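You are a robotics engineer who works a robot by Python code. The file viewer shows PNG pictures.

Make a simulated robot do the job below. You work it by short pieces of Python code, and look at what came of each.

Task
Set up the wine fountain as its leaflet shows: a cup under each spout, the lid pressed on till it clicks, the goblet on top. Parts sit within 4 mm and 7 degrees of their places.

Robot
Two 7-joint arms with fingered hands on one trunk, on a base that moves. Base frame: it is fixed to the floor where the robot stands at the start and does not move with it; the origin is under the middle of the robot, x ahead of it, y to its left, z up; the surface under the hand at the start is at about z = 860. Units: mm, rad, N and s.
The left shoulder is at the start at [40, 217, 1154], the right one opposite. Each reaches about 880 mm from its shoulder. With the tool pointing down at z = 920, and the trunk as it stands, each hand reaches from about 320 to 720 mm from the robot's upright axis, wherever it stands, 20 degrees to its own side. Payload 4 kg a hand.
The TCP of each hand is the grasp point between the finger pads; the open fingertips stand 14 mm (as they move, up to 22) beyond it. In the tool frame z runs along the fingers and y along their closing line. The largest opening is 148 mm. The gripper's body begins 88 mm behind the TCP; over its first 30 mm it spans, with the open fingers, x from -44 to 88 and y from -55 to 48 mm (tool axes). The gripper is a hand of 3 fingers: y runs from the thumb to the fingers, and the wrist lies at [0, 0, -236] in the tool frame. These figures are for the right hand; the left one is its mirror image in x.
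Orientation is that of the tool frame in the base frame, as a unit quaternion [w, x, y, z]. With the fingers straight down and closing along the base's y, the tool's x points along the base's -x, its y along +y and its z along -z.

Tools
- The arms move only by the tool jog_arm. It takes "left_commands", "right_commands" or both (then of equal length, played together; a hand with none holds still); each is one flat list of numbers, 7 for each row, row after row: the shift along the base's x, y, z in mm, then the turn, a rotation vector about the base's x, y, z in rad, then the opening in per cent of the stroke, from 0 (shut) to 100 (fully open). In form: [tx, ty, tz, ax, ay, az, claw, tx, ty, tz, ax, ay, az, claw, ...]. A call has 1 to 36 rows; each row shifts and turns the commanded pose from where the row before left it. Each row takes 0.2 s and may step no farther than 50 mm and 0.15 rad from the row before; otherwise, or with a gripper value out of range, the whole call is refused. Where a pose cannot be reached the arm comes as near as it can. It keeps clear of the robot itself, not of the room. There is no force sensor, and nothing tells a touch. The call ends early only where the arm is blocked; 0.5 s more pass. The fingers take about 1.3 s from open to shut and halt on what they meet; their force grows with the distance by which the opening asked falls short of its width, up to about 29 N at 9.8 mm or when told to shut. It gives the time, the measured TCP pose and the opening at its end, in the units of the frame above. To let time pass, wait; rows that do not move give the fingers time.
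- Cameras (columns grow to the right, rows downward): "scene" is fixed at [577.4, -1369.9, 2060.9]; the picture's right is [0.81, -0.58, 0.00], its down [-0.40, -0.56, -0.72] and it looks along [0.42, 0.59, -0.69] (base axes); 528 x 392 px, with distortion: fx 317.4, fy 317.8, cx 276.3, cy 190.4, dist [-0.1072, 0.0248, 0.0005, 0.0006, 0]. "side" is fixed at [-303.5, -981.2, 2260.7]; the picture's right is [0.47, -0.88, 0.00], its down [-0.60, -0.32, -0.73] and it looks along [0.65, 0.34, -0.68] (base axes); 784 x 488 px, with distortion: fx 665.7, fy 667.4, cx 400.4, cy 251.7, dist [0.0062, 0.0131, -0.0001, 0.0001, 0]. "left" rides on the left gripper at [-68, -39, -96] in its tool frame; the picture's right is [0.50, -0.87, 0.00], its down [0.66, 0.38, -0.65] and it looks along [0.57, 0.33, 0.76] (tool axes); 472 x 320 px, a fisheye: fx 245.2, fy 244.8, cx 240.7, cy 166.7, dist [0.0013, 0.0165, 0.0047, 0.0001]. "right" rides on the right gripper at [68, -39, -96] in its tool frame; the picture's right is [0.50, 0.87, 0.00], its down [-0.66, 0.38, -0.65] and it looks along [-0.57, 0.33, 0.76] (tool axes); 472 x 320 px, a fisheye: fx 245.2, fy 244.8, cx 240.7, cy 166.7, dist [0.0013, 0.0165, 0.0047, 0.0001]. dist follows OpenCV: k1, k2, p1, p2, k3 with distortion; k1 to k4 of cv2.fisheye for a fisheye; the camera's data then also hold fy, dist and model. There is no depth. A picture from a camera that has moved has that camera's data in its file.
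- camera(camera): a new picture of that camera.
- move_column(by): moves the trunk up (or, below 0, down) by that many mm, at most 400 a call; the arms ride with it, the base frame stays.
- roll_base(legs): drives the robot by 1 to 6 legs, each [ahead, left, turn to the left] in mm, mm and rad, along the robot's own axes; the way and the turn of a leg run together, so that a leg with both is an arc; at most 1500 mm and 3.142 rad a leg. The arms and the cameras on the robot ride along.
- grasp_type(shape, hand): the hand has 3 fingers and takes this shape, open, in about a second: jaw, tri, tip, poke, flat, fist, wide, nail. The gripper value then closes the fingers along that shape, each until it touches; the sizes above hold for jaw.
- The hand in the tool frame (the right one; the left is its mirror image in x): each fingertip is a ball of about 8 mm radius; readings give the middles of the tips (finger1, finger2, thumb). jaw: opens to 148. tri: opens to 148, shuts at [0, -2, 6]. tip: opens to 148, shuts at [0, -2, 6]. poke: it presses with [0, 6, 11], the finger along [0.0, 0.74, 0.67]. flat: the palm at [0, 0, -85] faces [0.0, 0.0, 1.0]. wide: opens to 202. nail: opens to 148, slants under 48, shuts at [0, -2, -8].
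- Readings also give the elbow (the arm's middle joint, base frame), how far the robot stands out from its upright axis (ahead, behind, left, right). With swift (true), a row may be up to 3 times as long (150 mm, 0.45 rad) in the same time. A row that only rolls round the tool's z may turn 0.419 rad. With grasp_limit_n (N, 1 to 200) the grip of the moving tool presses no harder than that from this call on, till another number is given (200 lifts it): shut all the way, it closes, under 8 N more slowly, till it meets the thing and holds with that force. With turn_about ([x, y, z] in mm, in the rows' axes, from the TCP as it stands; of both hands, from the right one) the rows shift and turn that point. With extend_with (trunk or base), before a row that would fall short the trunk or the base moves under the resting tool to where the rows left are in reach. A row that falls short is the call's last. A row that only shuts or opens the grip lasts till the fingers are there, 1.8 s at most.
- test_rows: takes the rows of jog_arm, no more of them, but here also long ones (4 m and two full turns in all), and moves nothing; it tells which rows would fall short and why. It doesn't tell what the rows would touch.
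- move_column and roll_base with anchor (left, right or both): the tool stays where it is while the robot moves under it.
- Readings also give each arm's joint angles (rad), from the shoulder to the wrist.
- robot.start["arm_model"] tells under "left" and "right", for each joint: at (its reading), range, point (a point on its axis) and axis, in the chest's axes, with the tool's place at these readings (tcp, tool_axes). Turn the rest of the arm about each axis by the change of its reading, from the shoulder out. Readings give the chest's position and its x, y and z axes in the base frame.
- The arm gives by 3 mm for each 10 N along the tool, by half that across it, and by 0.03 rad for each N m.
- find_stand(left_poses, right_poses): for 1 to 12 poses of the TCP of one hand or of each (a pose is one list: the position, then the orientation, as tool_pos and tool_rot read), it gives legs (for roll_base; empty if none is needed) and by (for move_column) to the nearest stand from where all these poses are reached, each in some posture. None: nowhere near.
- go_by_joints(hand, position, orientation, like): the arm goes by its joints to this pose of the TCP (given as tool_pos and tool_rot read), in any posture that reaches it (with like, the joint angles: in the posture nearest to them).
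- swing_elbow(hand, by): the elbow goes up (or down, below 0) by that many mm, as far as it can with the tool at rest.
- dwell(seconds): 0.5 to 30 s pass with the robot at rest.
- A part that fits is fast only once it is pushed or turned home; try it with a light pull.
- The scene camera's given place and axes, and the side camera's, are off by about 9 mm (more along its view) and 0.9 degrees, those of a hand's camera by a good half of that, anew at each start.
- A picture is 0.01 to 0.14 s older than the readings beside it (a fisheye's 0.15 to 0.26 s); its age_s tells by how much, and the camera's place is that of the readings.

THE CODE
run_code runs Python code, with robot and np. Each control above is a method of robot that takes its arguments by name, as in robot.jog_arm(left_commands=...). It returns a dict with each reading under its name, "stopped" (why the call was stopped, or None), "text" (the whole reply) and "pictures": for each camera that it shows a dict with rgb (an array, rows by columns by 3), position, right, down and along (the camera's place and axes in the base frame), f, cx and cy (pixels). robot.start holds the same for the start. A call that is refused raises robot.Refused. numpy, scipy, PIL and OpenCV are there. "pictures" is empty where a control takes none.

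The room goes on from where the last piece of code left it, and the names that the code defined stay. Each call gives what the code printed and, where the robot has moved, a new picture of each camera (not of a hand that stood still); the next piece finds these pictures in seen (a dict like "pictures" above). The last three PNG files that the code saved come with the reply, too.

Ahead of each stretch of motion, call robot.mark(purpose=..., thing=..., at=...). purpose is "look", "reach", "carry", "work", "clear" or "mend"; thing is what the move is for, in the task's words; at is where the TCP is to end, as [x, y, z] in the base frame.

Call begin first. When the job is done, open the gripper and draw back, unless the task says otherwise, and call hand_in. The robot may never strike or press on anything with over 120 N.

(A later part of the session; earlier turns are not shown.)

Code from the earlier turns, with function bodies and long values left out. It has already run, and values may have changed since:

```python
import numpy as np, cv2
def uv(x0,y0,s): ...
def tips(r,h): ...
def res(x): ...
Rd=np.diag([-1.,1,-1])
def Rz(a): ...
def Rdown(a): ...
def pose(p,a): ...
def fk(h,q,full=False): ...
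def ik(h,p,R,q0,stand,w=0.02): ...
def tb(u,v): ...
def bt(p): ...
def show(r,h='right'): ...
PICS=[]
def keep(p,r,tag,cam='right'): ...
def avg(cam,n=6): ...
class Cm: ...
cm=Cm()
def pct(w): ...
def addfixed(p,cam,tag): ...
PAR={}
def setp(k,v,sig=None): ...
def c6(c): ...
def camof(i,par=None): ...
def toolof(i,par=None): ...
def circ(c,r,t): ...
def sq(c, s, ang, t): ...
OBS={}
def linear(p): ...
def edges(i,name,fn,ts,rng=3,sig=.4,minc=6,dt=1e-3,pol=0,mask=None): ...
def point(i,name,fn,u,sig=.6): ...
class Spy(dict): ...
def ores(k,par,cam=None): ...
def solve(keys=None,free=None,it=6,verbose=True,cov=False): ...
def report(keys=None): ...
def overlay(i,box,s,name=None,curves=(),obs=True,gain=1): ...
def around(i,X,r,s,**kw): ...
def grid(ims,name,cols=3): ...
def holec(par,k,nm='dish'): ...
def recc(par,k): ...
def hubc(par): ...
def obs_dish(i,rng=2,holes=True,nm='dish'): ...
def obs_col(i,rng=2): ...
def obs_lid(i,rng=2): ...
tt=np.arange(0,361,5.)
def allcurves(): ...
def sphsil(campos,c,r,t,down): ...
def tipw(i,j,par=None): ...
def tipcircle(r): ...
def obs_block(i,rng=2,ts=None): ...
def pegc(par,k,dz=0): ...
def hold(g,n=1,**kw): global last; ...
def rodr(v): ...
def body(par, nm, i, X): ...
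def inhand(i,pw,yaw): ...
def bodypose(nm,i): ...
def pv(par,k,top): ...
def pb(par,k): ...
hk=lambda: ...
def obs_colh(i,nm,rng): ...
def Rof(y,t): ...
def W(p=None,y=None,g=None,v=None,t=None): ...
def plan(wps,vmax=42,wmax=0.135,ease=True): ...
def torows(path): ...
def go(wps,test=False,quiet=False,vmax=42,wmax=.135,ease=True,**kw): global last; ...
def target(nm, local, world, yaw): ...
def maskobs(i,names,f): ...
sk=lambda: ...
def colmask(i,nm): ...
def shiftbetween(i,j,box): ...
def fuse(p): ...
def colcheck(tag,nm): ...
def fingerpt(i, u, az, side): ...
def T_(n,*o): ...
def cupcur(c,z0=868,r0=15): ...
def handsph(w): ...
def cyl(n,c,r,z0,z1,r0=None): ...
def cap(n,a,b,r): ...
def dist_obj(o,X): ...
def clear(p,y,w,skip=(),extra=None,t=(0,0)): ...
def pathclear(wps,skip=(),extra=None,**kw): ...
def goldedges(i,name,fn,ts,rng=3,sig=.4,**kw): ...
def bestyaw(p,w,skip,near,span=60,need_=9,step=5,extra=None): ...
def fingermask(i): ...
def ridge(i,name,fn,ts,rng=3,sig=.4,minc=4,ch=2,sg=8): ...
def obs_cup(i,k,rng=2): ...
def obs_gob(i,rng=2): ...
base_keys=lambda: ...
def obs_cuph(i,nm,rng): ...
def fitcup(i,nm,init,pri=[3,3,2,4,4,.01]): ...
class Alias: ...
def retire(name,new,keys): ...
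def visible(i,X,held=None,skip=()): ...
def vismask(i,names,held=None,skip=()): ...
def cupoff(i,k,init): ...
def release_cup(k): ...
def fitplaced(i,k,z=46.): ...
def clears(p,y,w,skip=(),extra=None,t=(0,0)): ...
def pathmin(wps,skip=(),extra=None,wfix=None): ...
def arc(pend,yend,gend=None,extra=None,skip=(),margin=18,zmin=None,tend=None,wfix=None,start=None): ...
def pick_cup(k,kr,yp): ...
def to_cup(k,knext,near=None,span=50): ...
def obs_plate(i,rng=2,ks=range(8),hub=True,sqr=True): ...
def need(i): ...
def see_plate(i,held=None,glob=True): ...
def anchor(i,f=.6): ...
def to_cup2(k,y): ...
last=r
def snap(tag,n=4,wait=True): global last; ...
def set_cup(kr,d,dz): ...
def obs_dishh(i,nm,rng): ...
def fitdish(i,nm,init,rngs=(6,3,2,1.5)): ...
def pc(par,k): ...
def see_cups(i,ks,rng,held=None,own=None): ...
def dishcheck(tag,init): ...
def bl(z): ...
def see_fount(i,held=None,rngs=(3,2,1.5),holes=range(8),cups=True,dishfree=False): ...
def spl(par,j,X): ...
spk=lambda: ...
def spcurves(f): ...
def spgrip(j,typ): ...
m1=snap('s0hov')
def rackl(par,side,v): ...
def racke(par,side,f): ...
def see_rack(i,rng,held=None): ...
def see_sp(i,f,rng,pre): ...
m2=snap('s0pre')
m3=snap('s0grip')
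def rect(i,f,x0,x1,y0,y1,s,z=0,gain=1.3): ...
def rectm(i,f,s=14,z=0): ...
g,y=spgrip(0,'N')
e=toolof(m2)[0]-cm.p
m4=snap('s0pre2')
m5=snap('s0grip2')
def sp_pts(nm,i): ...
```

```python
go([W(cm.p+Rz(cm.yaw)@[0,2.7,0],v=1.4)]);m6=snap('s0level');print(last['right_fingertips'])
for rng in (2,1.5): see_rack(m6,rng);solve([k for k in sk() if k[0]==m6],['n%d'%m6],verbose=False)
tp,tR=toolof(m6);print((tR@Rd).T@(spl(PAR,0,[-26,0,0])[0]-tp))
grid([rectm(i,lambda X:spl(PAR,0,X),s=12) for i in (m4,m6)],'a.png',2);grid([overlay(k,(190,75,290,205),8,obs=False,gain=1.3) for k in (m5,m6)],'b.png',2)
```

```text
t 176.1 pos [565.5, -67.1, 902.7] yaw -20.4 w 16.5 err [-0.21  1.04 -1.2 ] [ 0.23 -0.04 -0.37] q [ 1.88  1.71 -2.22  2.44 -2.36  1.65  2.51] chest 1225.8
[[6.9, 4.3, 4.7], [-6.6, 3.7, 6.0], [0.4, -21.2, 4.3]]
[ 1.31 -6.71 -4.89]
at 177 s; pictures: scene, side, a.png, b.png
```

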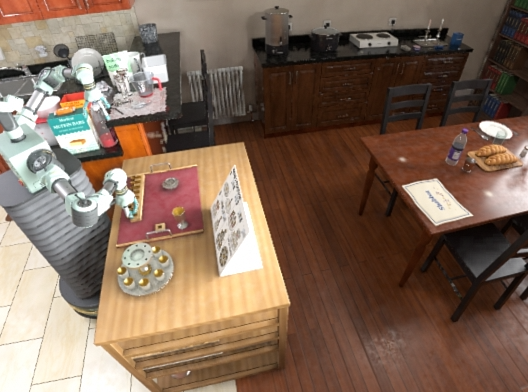

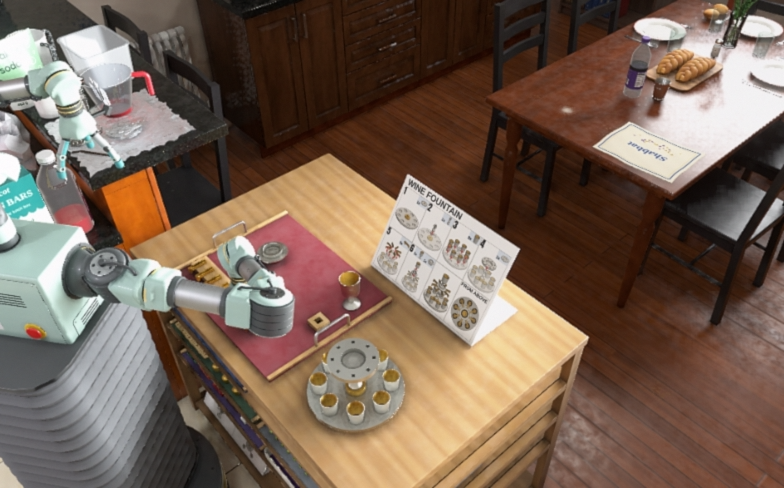

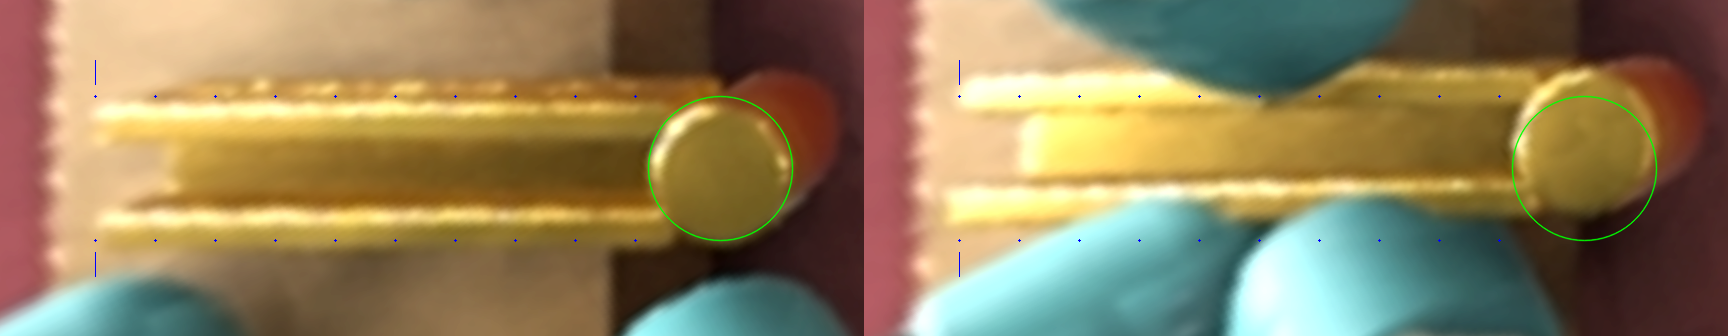

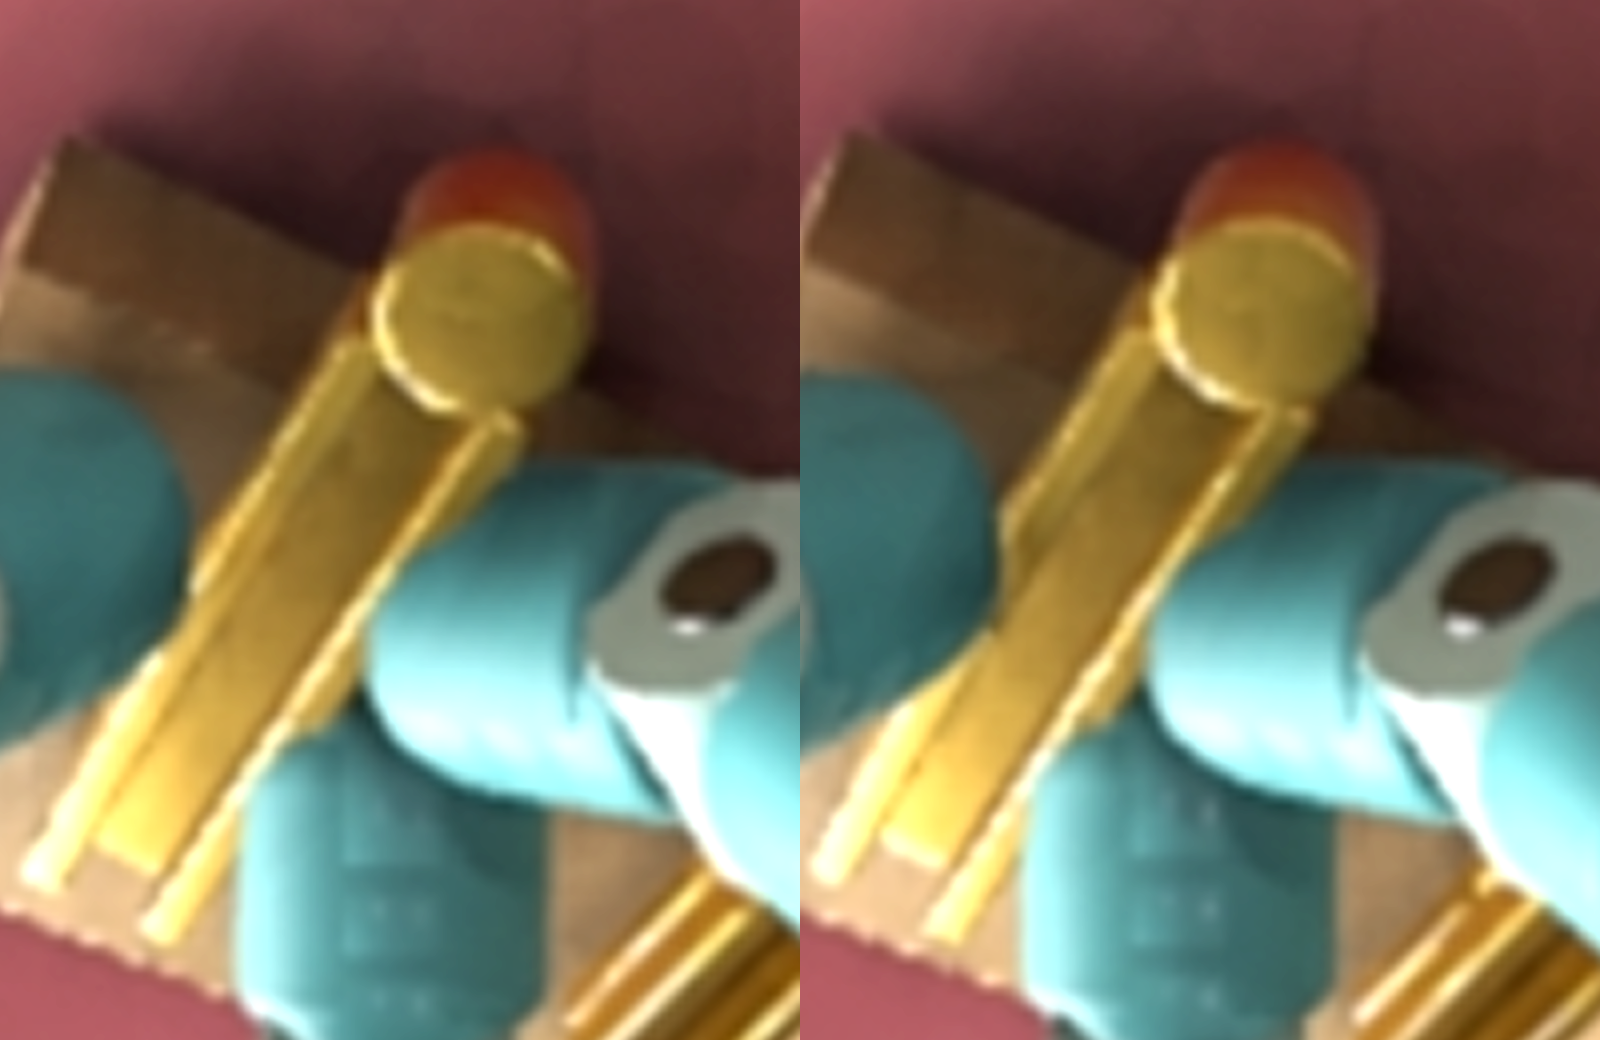

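```python
robot.mark(purpose='mend',thing='spout',at=[566,-66,904.5])
go([W(g=pct(33))],quiet=True);m7=snap('s0pre3');print(last['right_fingertips'])
def bodyf(nm,i): return lambda X:body(PAR,nm,i,np.atleast_2d(np.array(X,float)))
for rng in (2,1.5): see_rack(m7,rng);solve([k for k in sk() if k[0]==m7],['n%d'%m7],verbose=False)
b=inhand(m7,spl(PAR,0,[0,0,0])[0],PAR['s0'][2]);setp('sp0',b);print(b,toolof(m7)[0])
grid([rectm(m7,bodyf('sp0',m7),s=12),rectm(m2,lambda X:spl(PAR,0,X),s=12)],'a.png',2)
ims=[]
for h in (14,16,18): ims.append(overlay(m7,(220,80,280,140),10,obs=False,gain=1.5,curves=[bodyf('sp0',m7)(circ([0,0,0],6,tt)),bodyf('sp0',m7)(circ([0,0,-h],6,np.arange(-70,130,5.)))]))
grid(ims,'b.png')
```

```text
[[22.4, 12.9, 5.6], [-20.9, 12.1, 6.1], [-0.3, -23.0, 5.0]]
[ -24.53   -6.44   -4.74   -0.05    0.03 -179.61] [565.18 -67.58 903.82]
at 179 s; pictures: scene, right, side, a.png, b.png
```

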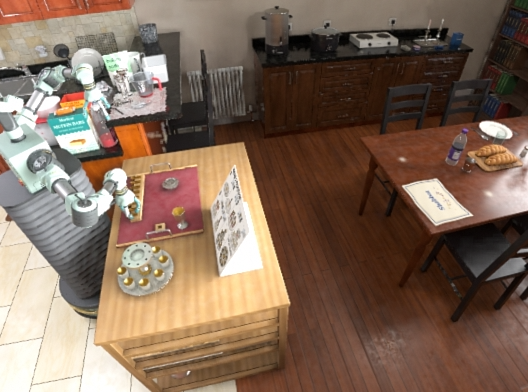

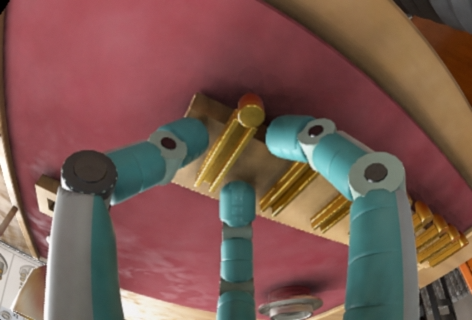

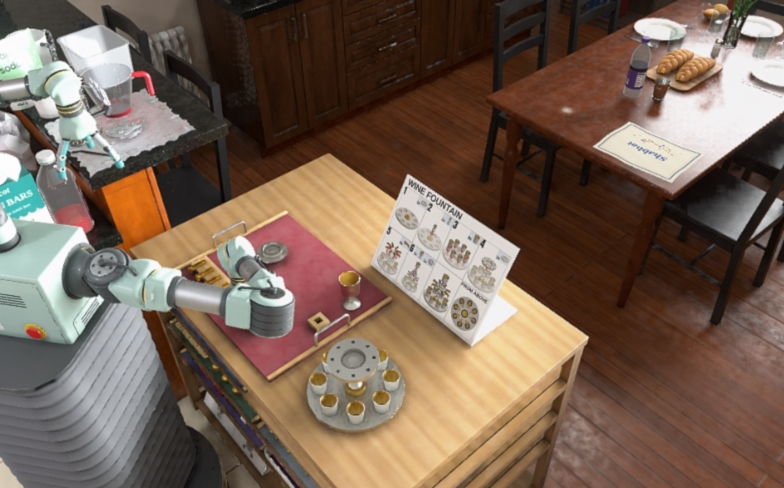

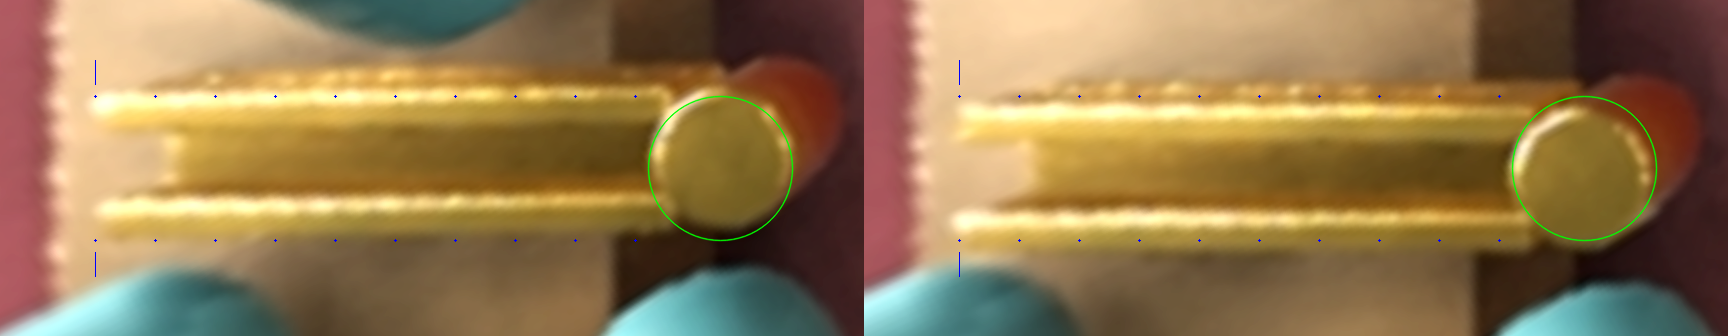

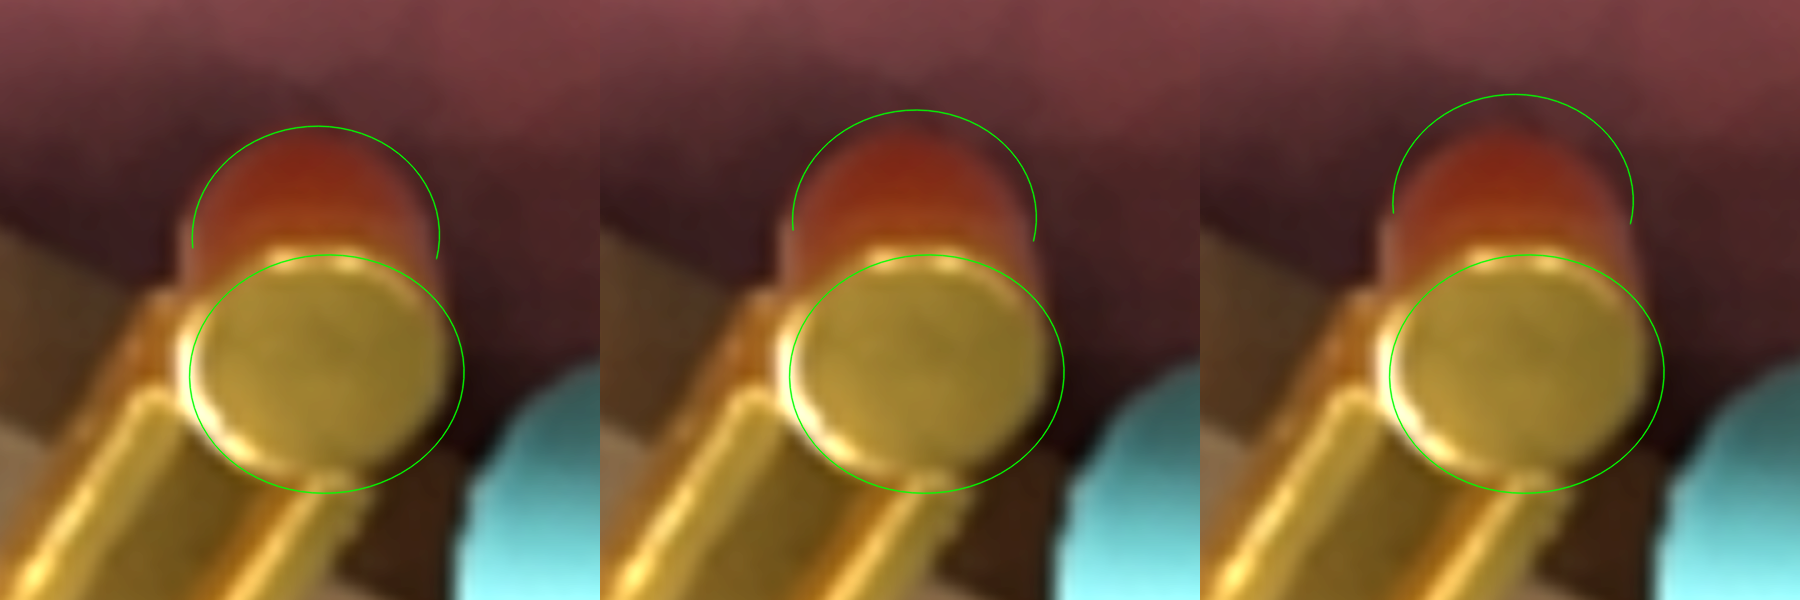

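```python
def goldim(i):
    a=PICS[i]['rgb'].astype(float);return (a[...,1]-a[...,2])/(a[...,1]+a[...,2]+10)
def yel(i):
    a=PICS[i]['rgb'].astype(float);return (a[...,1]-1.25*a[...,2])
ims=[]
for i in (m7,m6):
    for im in (np.clip(goldim(i)*500+30,0,255),np.clip(PICS[i]['rgb'][...,2]*1.6,0,255),np.clip(PICS[i]['rgb'][...,1]*1.3,0,255)):
        c=cv2.resize(im[85:200,185:280].astype(np.uint8),None,fx=6.5,fy=6.5,interpolation=cv2.INTER_CUBIC);ims.append(np.dstack([c]*3))
grid(ims,'a.png',3)
```

```text
at 179 s; pictures: a.png
```

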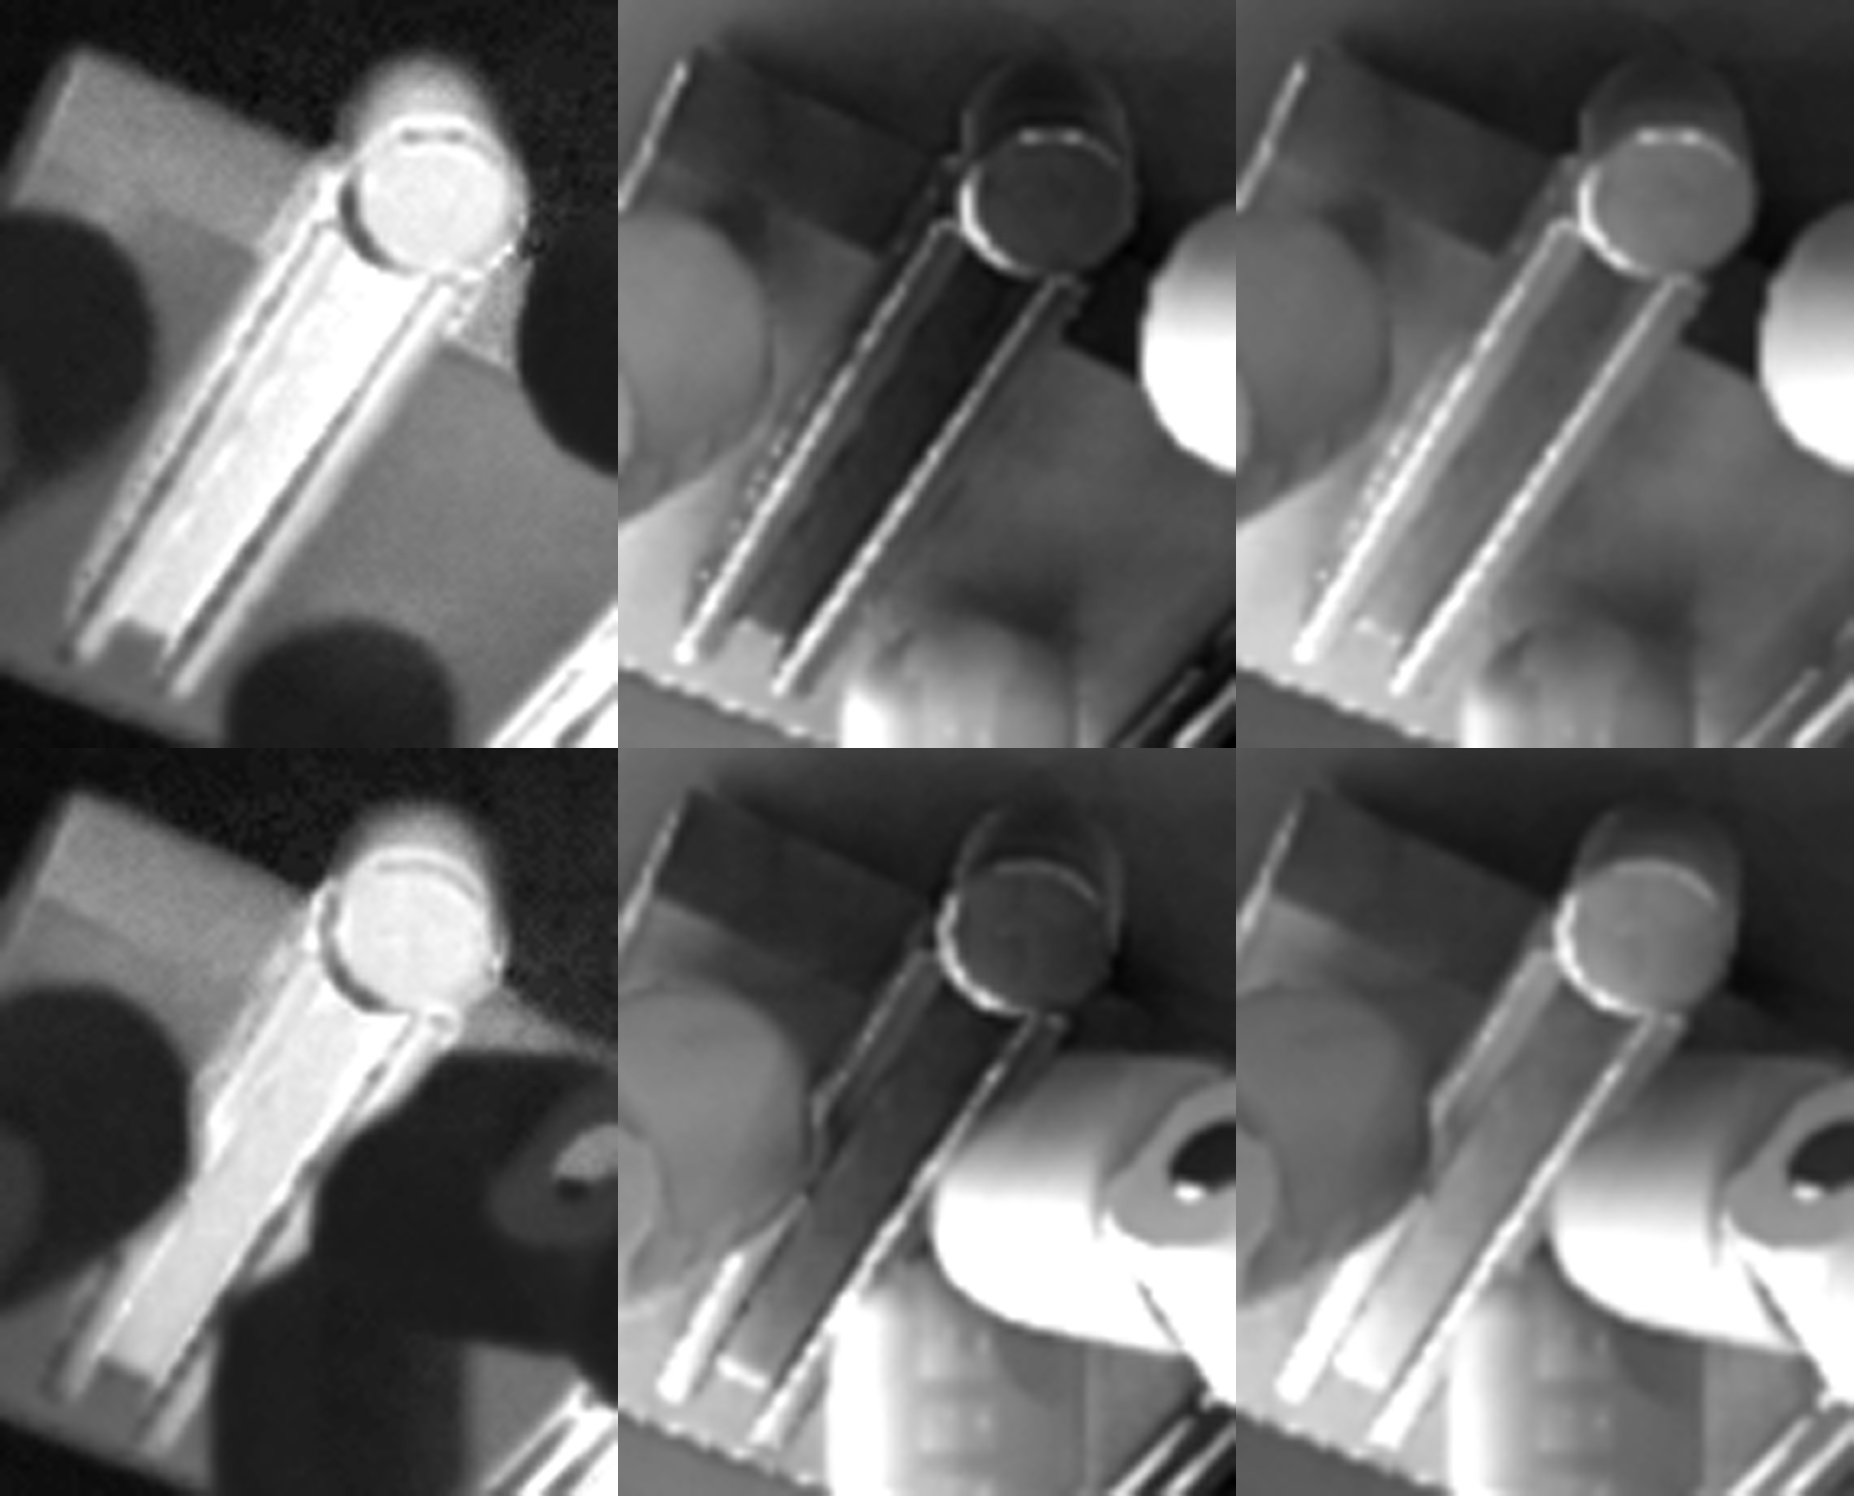

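```python
robot.mark(purpose='reach',thing='spout',at=[566,-65,904.5])
go([W(cm.p+Rz(cm.yaw)@[0,1.4,0])],quiet=True)
hold(0,n=2,grasp_limit_n=6);m8=snap('s0grip3');print(last['right_fingertips'])
setp('sp1',PAR['sp0']+[0,-2.15,0,0,0,0])
grid([rectm(m7,lambda X:bodyf('sp0',m7)(X+[0,.75,0]),s=12),rectm(m8,bodyf('sp1',m8),s=12)],'a.png',2);grid([overlay(k,(190,75,290,205),8,obs=False,gain=1.3) for k in (m7,m8)],'b.png',2)
```

```text
t 181.0 stop None pos [564.6, -66.1, 903.7] yaw,ty,tx [-20.28   0.11   0.02] w 14.2 q [1.874, 1.702, -2.22, 2.438, -2.36, 1.649, 2.508] chest [218.7, 257.6, 1225.6]
   tips [[12.6, 7.3, 7.5], [-9.2, 5.6, 4.2], [0.4, -18.8, 5.7]] (array([ 2.51, -3.88]), np.float64(15.06492860087977), np.float64(5.8))
[[12.2, 6.8, 6.8], [-7.0, 5.8, 4.1], [0.4, -18.2, 6.0]]
at 181 s; pictures: scene, right, side, a.png, b.png
```

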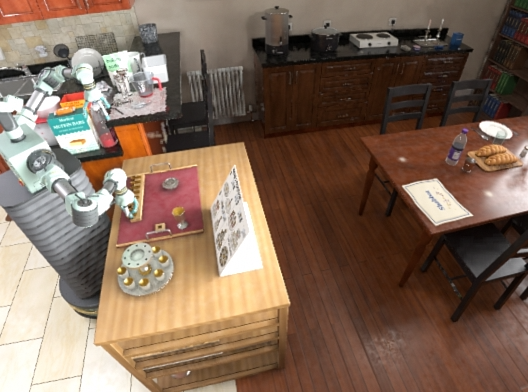

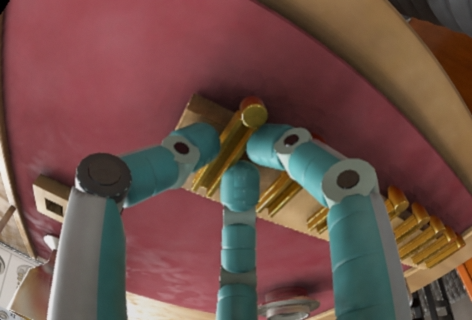

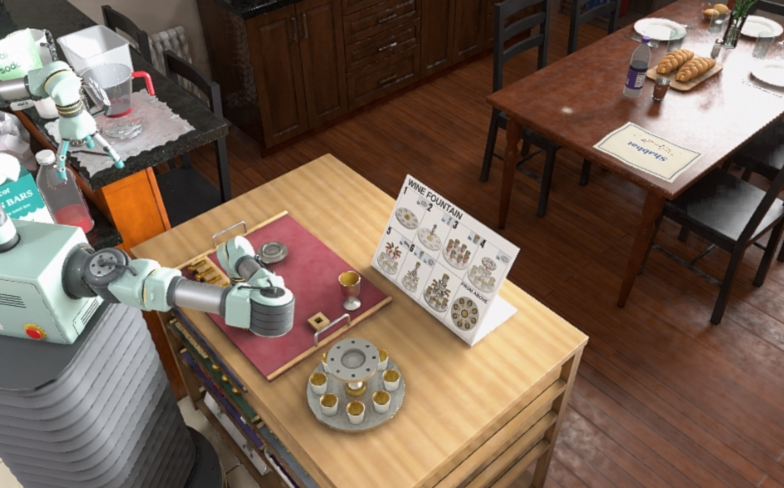

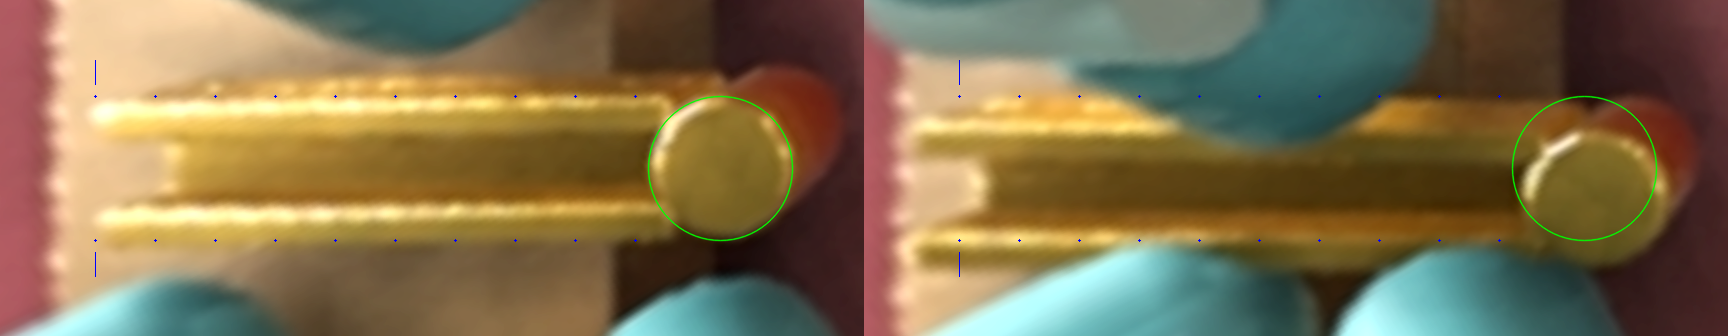

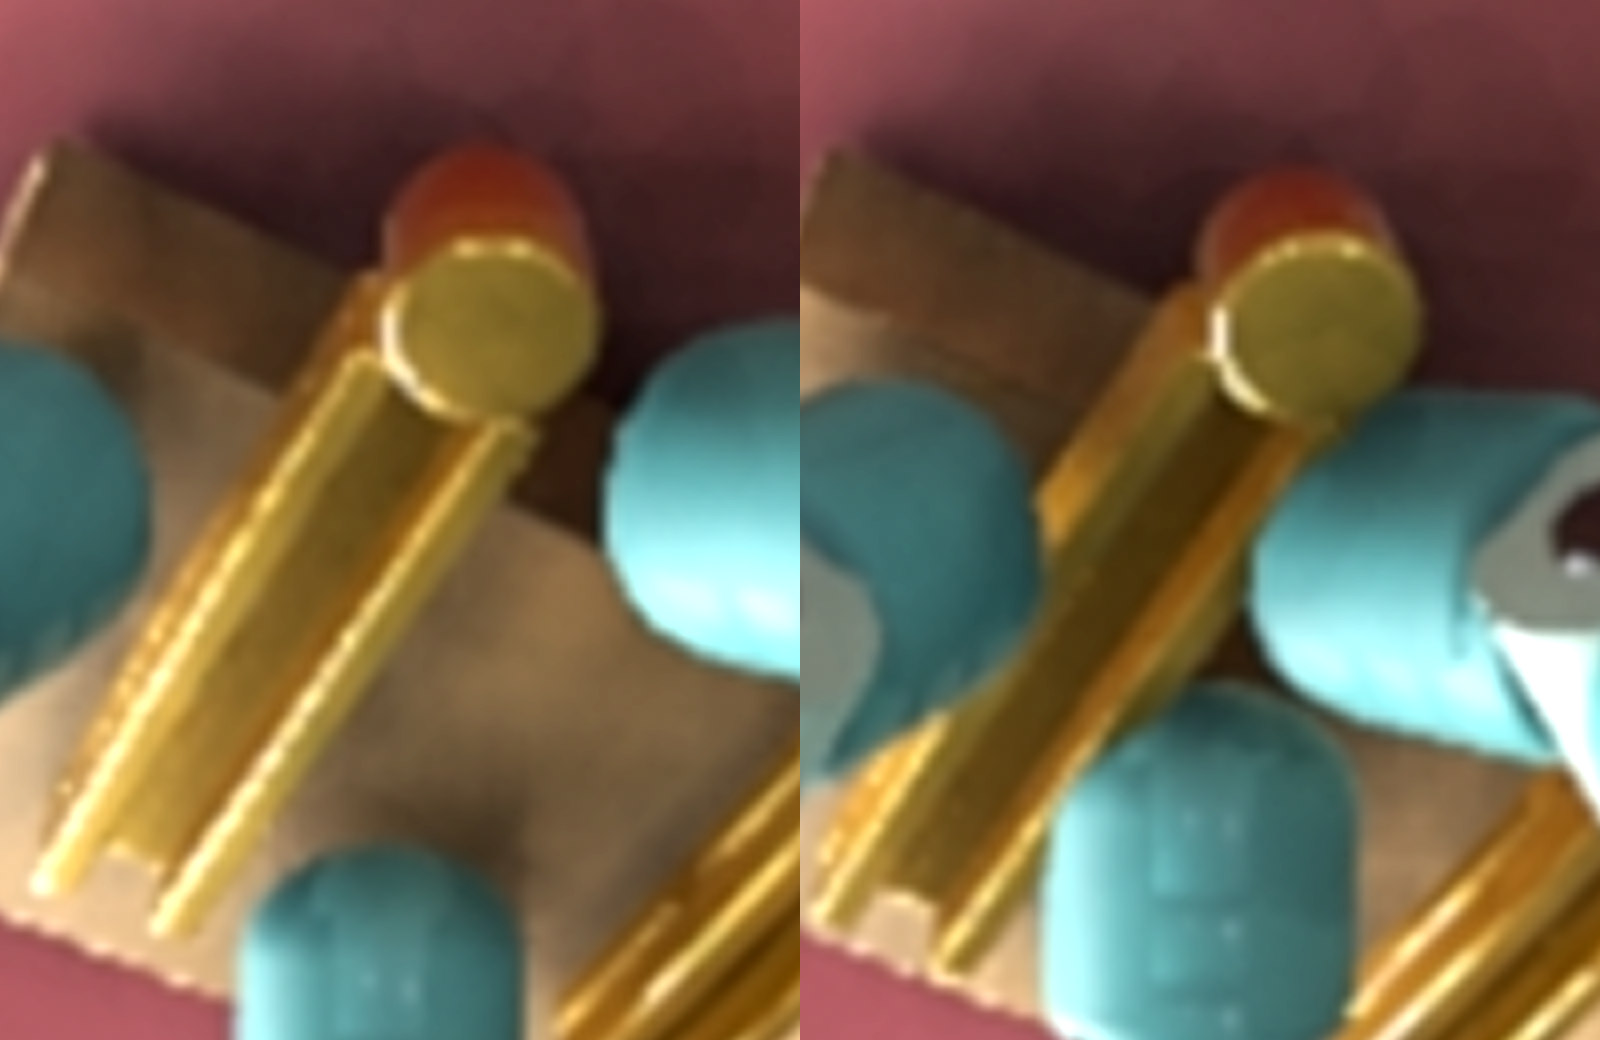

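```python
robot.mark(purpose='carry',thing='spout',at=[460,-456,1008])
go([W(cm.p+[0,0,12],v=4),W(cm.p+[0,0,30],v=10)]);m9=snap('s0lift');print(last['right_fingertips'])
grid([overlay(k,(180,70,290,205),8,obs=False,gain=1.3) for k in (m8,m9)],'b.png',2)
```

```text
t 183.3 pos [565.0, -65.9, 933.3] yaw -20.4 w 13.8 err [-1.2   0.93 -0.6 ] [ 0.    0.   -0.04] q [ 1.9   1.73 -2.11  2.47 -2.32  1.78  2.44] chest 1226.8
[[8.1, 5.1, 5.2], [-7.7, 4.6, 4.3], [0.4, -19.6, 6.3]]
at 184 s; pictures: scene, right, side, b.png
```

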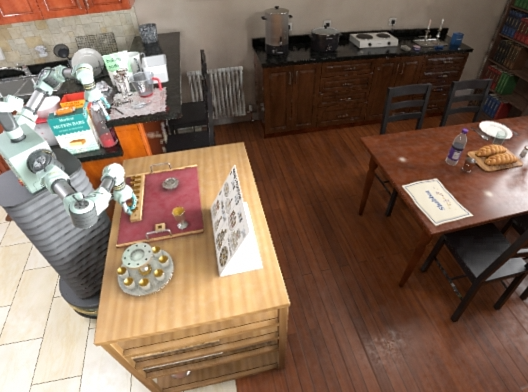

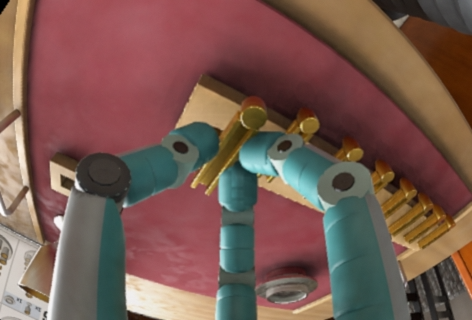

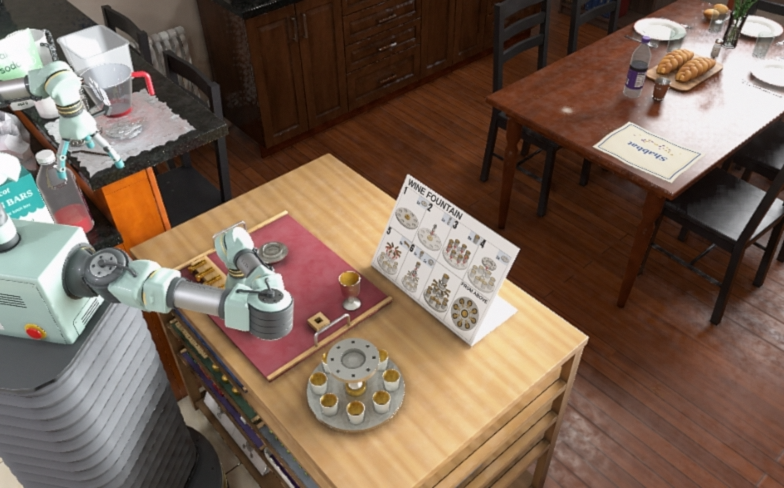

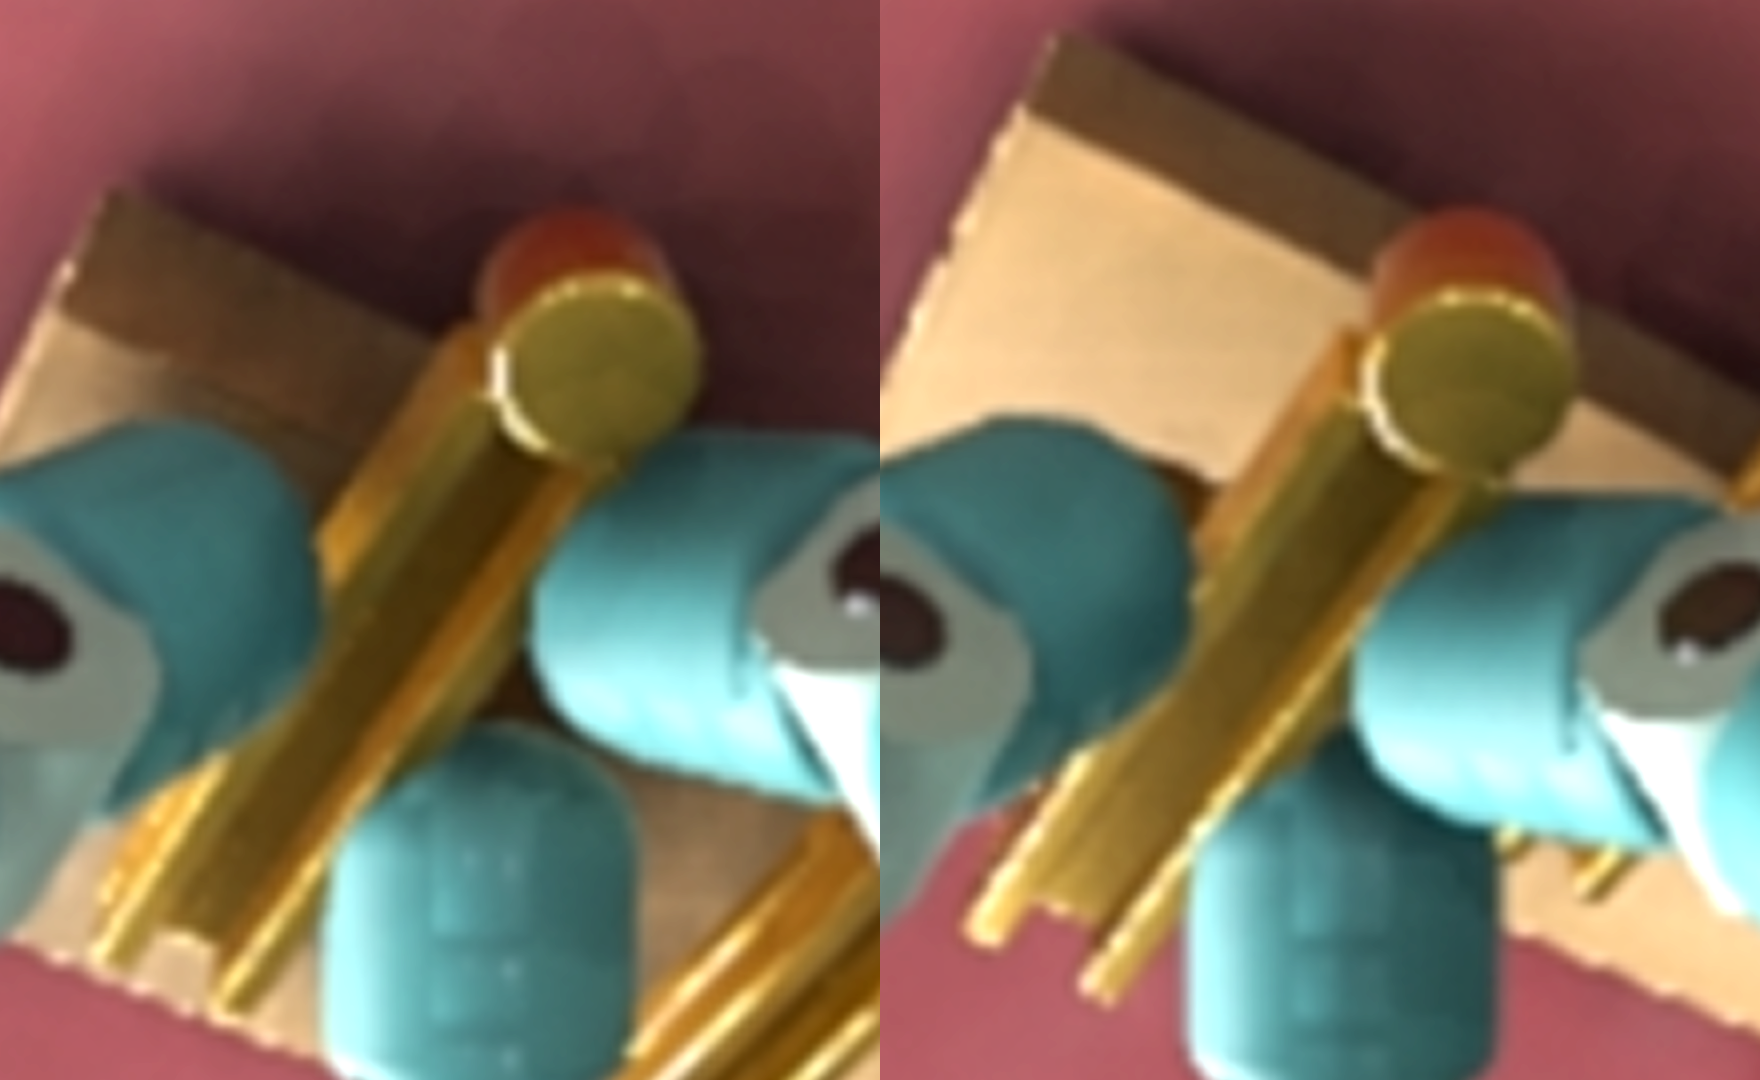

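```python
setp('sM',[5.5,6.,-14.,5.9,-9.7,6.,3.3,5.7,52.2,-6.,52.],[.3,.15,1.5,.3,1,.15,.4,.4,.5,1.5,.3])
# ring r, nozzle r, nozzle foot z, foot r, near wall foot z, far edge y, far inner ridge y, near outer ridge y, tail L, floor z, floor L
def chroma_edges(i,name,fn,ts,rng,sig,pol=0,minc=5):
    P_=PICS[i]
    if '_gold2' not in P_: P_['_gold2']=np.repeat((np.clip(goldim(i),-.05,.4)*400)[...,None],3,2)
    sv=P_.get('_lin');P_['_lin']=P_['_gold2'];edges(i,name,fn,ts,rng,sig,minc=minc,pol=pol)
    if sv is None: del P_['_lin']
    else: P_['_lin']=sv
def line(x0,y0,z0,x1,y1,z1,t): return np.c_[x0+(x1-x0)*t,y0+(y1-y0)*t,z0+(z1-z0)*t]
def obs_spN(i,nm,rng):
    f=lambda p,X:body(p,nm,i,X);M=lambda p:p['sM']
    ridge(i,'h_ring',lambda p,t:f(p,circ([0,0,0],M(p)[0],t)),np.r_[np.arange(-15,55,8.),np.arange(110,190,8.)],rng,sig=.5,minc=3)
    edges(i,'h_nozside',lambda p,t:f(p,circ([0,0,-.4],M(p)[1],t)),np.arange(-112,-50,8.),rng,sig=.5,minc=3)
    edges(i,'h_foot',lambda p,t:f(p,circ([0,0,M(p)[2]],M(p)[3],t)),np.arange(-30,91,8.),rng,sig=.6,minc=2)
    chroma_edges(i,'h_near',lambda p,t:f(p,line(-6,6,M(p)[4],-49,6,M(p)[4],t)),np.arange(0,1.01,.035),rng,.7)
    chroma_edges(i,'h_far',lambda p,t:f(p,line(-5,-M(p)[5],-.3,-51,-M(p)[5],-.3,t)),np.arange(0,1.01,.03),rng,.7)
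    ridge(i,'h_ridgeF',lambda p,t:f(p,line(-7,-M(p)[6],-.2,-50,-M(p)[6],-.2,t)),np.arange(0,1.01,.04),rng,sig=.6,minc=4)
    ridge(i,'h_ridgeN',lambda p,t:f(p,line(-7,M(p)[7],-.2,-50,M(p)[7],-.2,t)),np.arange(0,1.01,.04),rng,sig=.6,minc=4)
    for sg in (1,-1): edges(i,'h_tip%d'%sg,lambda p,t,sg=sg:f(p,line(-M(p)[8],sg*3.7,-.3,-M(p)[8],sg*5.3,-.3,t)),[0,.5,1],rng,sig=.4,minc=3)
    chroma_edges(i,'h_floor',lambda p,t:f(p,line(-M(p)[10],-2,M(p)[9],-M(p)[10],0,M(p)[9],t)),[0,.33,.66,1],rng,.5)
def fitsp(i,nm,init,pri=[3,3,2,8,8,8],rngs=(4,3,2,1.5,1.2),obsf=None,free=()):
    setp(nm,init,pri)
    for rng in rngs:
        (obsf or obs_spN)(i,nm,rng);SG=solve([k for k in hk() if k[0]==i],[nm,*free],verbose=False)
    print('  ',nm,PAR[nm],'+-',SG[nm]);return PAR[nm]
for i,nm in ((m7,'sp0'),(m4,'spa'),(m2,'spb')):
    b=inhand(i,spl(PAR,0,[0,0,0])[0],PAR['s0'][2]);b[1]+=-.75 if i==m7 else .6;b[5]%=360;setp(nm,b,[1,1,.1,.05,.05,1.5])
for rng in (2,1.5,1.2):
    for i,nm in ((m7,'sp0'),(m4,'spa'),(m2,'spb')): obs_spN(i,nm,rng)
    solve([k for k in hk() if k[0] in(m7,m4,m2)],['sp0','spa','spb','sM'],verbose=rng<1.3)
K7=uv(190,75,8)
setp('sp1',PAR['sp0'],[3,3,2,8,8,8])
for nm_,X,q in [('a',[0,0,0],(511,344)),('b',[-52.2,4.5,0],(26,903)),('c',[-52.2,-4.5,0],(138,959)),('d',[0,0,-14],(512,256))]: point(m9,'h_p'+nm_,lambda p,X=X:body(p,'sp1',m9,np.array([X],float))[0],K7(*q),.5)
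solve([k for k in hk() if k[0]==m9],['sp1'],it=10)
for k in [k for k in hk() if k[0]==m9]: del OBS[k]
b1=PAR['sp1'].copy();fitsp(m9,'sp1',b1,rngs=(2,1.5,1.2))
grid([overlay(k,(185,80,285,205),9,gain=1.3) for k in (m7,m9)],'a.png',2)
```

```text
sM [  5.36   5.88 -12.49   5.64 -10.33   5.99   3.32   5.63  52.17  -7.14  51.95] +- [0.04 0.07 0.45 0.15 0.34 0.07 0.07 0.07 0.1  0.34 0.29]
sp0 [-24.62  -7.31  -4.74  -0.06   0.03 181.44] +- [0.07 0.08 0.09 0.05 0.05 0.12]
spa [-25.38  -5.09  -4.72  -0.04  -0.05 180.98] +- [0.07 0.08 0.09 0.05 0.05 0.12]
spb [-26.5   -4.73  -3.82  -0.     0.15 182.32] +- [0.07 0.08 0.09 0.05 0.05 0.12]
sp1 [-24.19  -5.57  -5.63   5.19  -3.11 177.81] +- [0.48 0.44 1.18 1.31 0.96 0.43]
   sp1 [-24.76  -6.11  -4.32   4.16  -2.54 177.83] +- [0.17 0.14 0.4  0.6  0.3  0.15]
at 184 s; pictures: a.png
```

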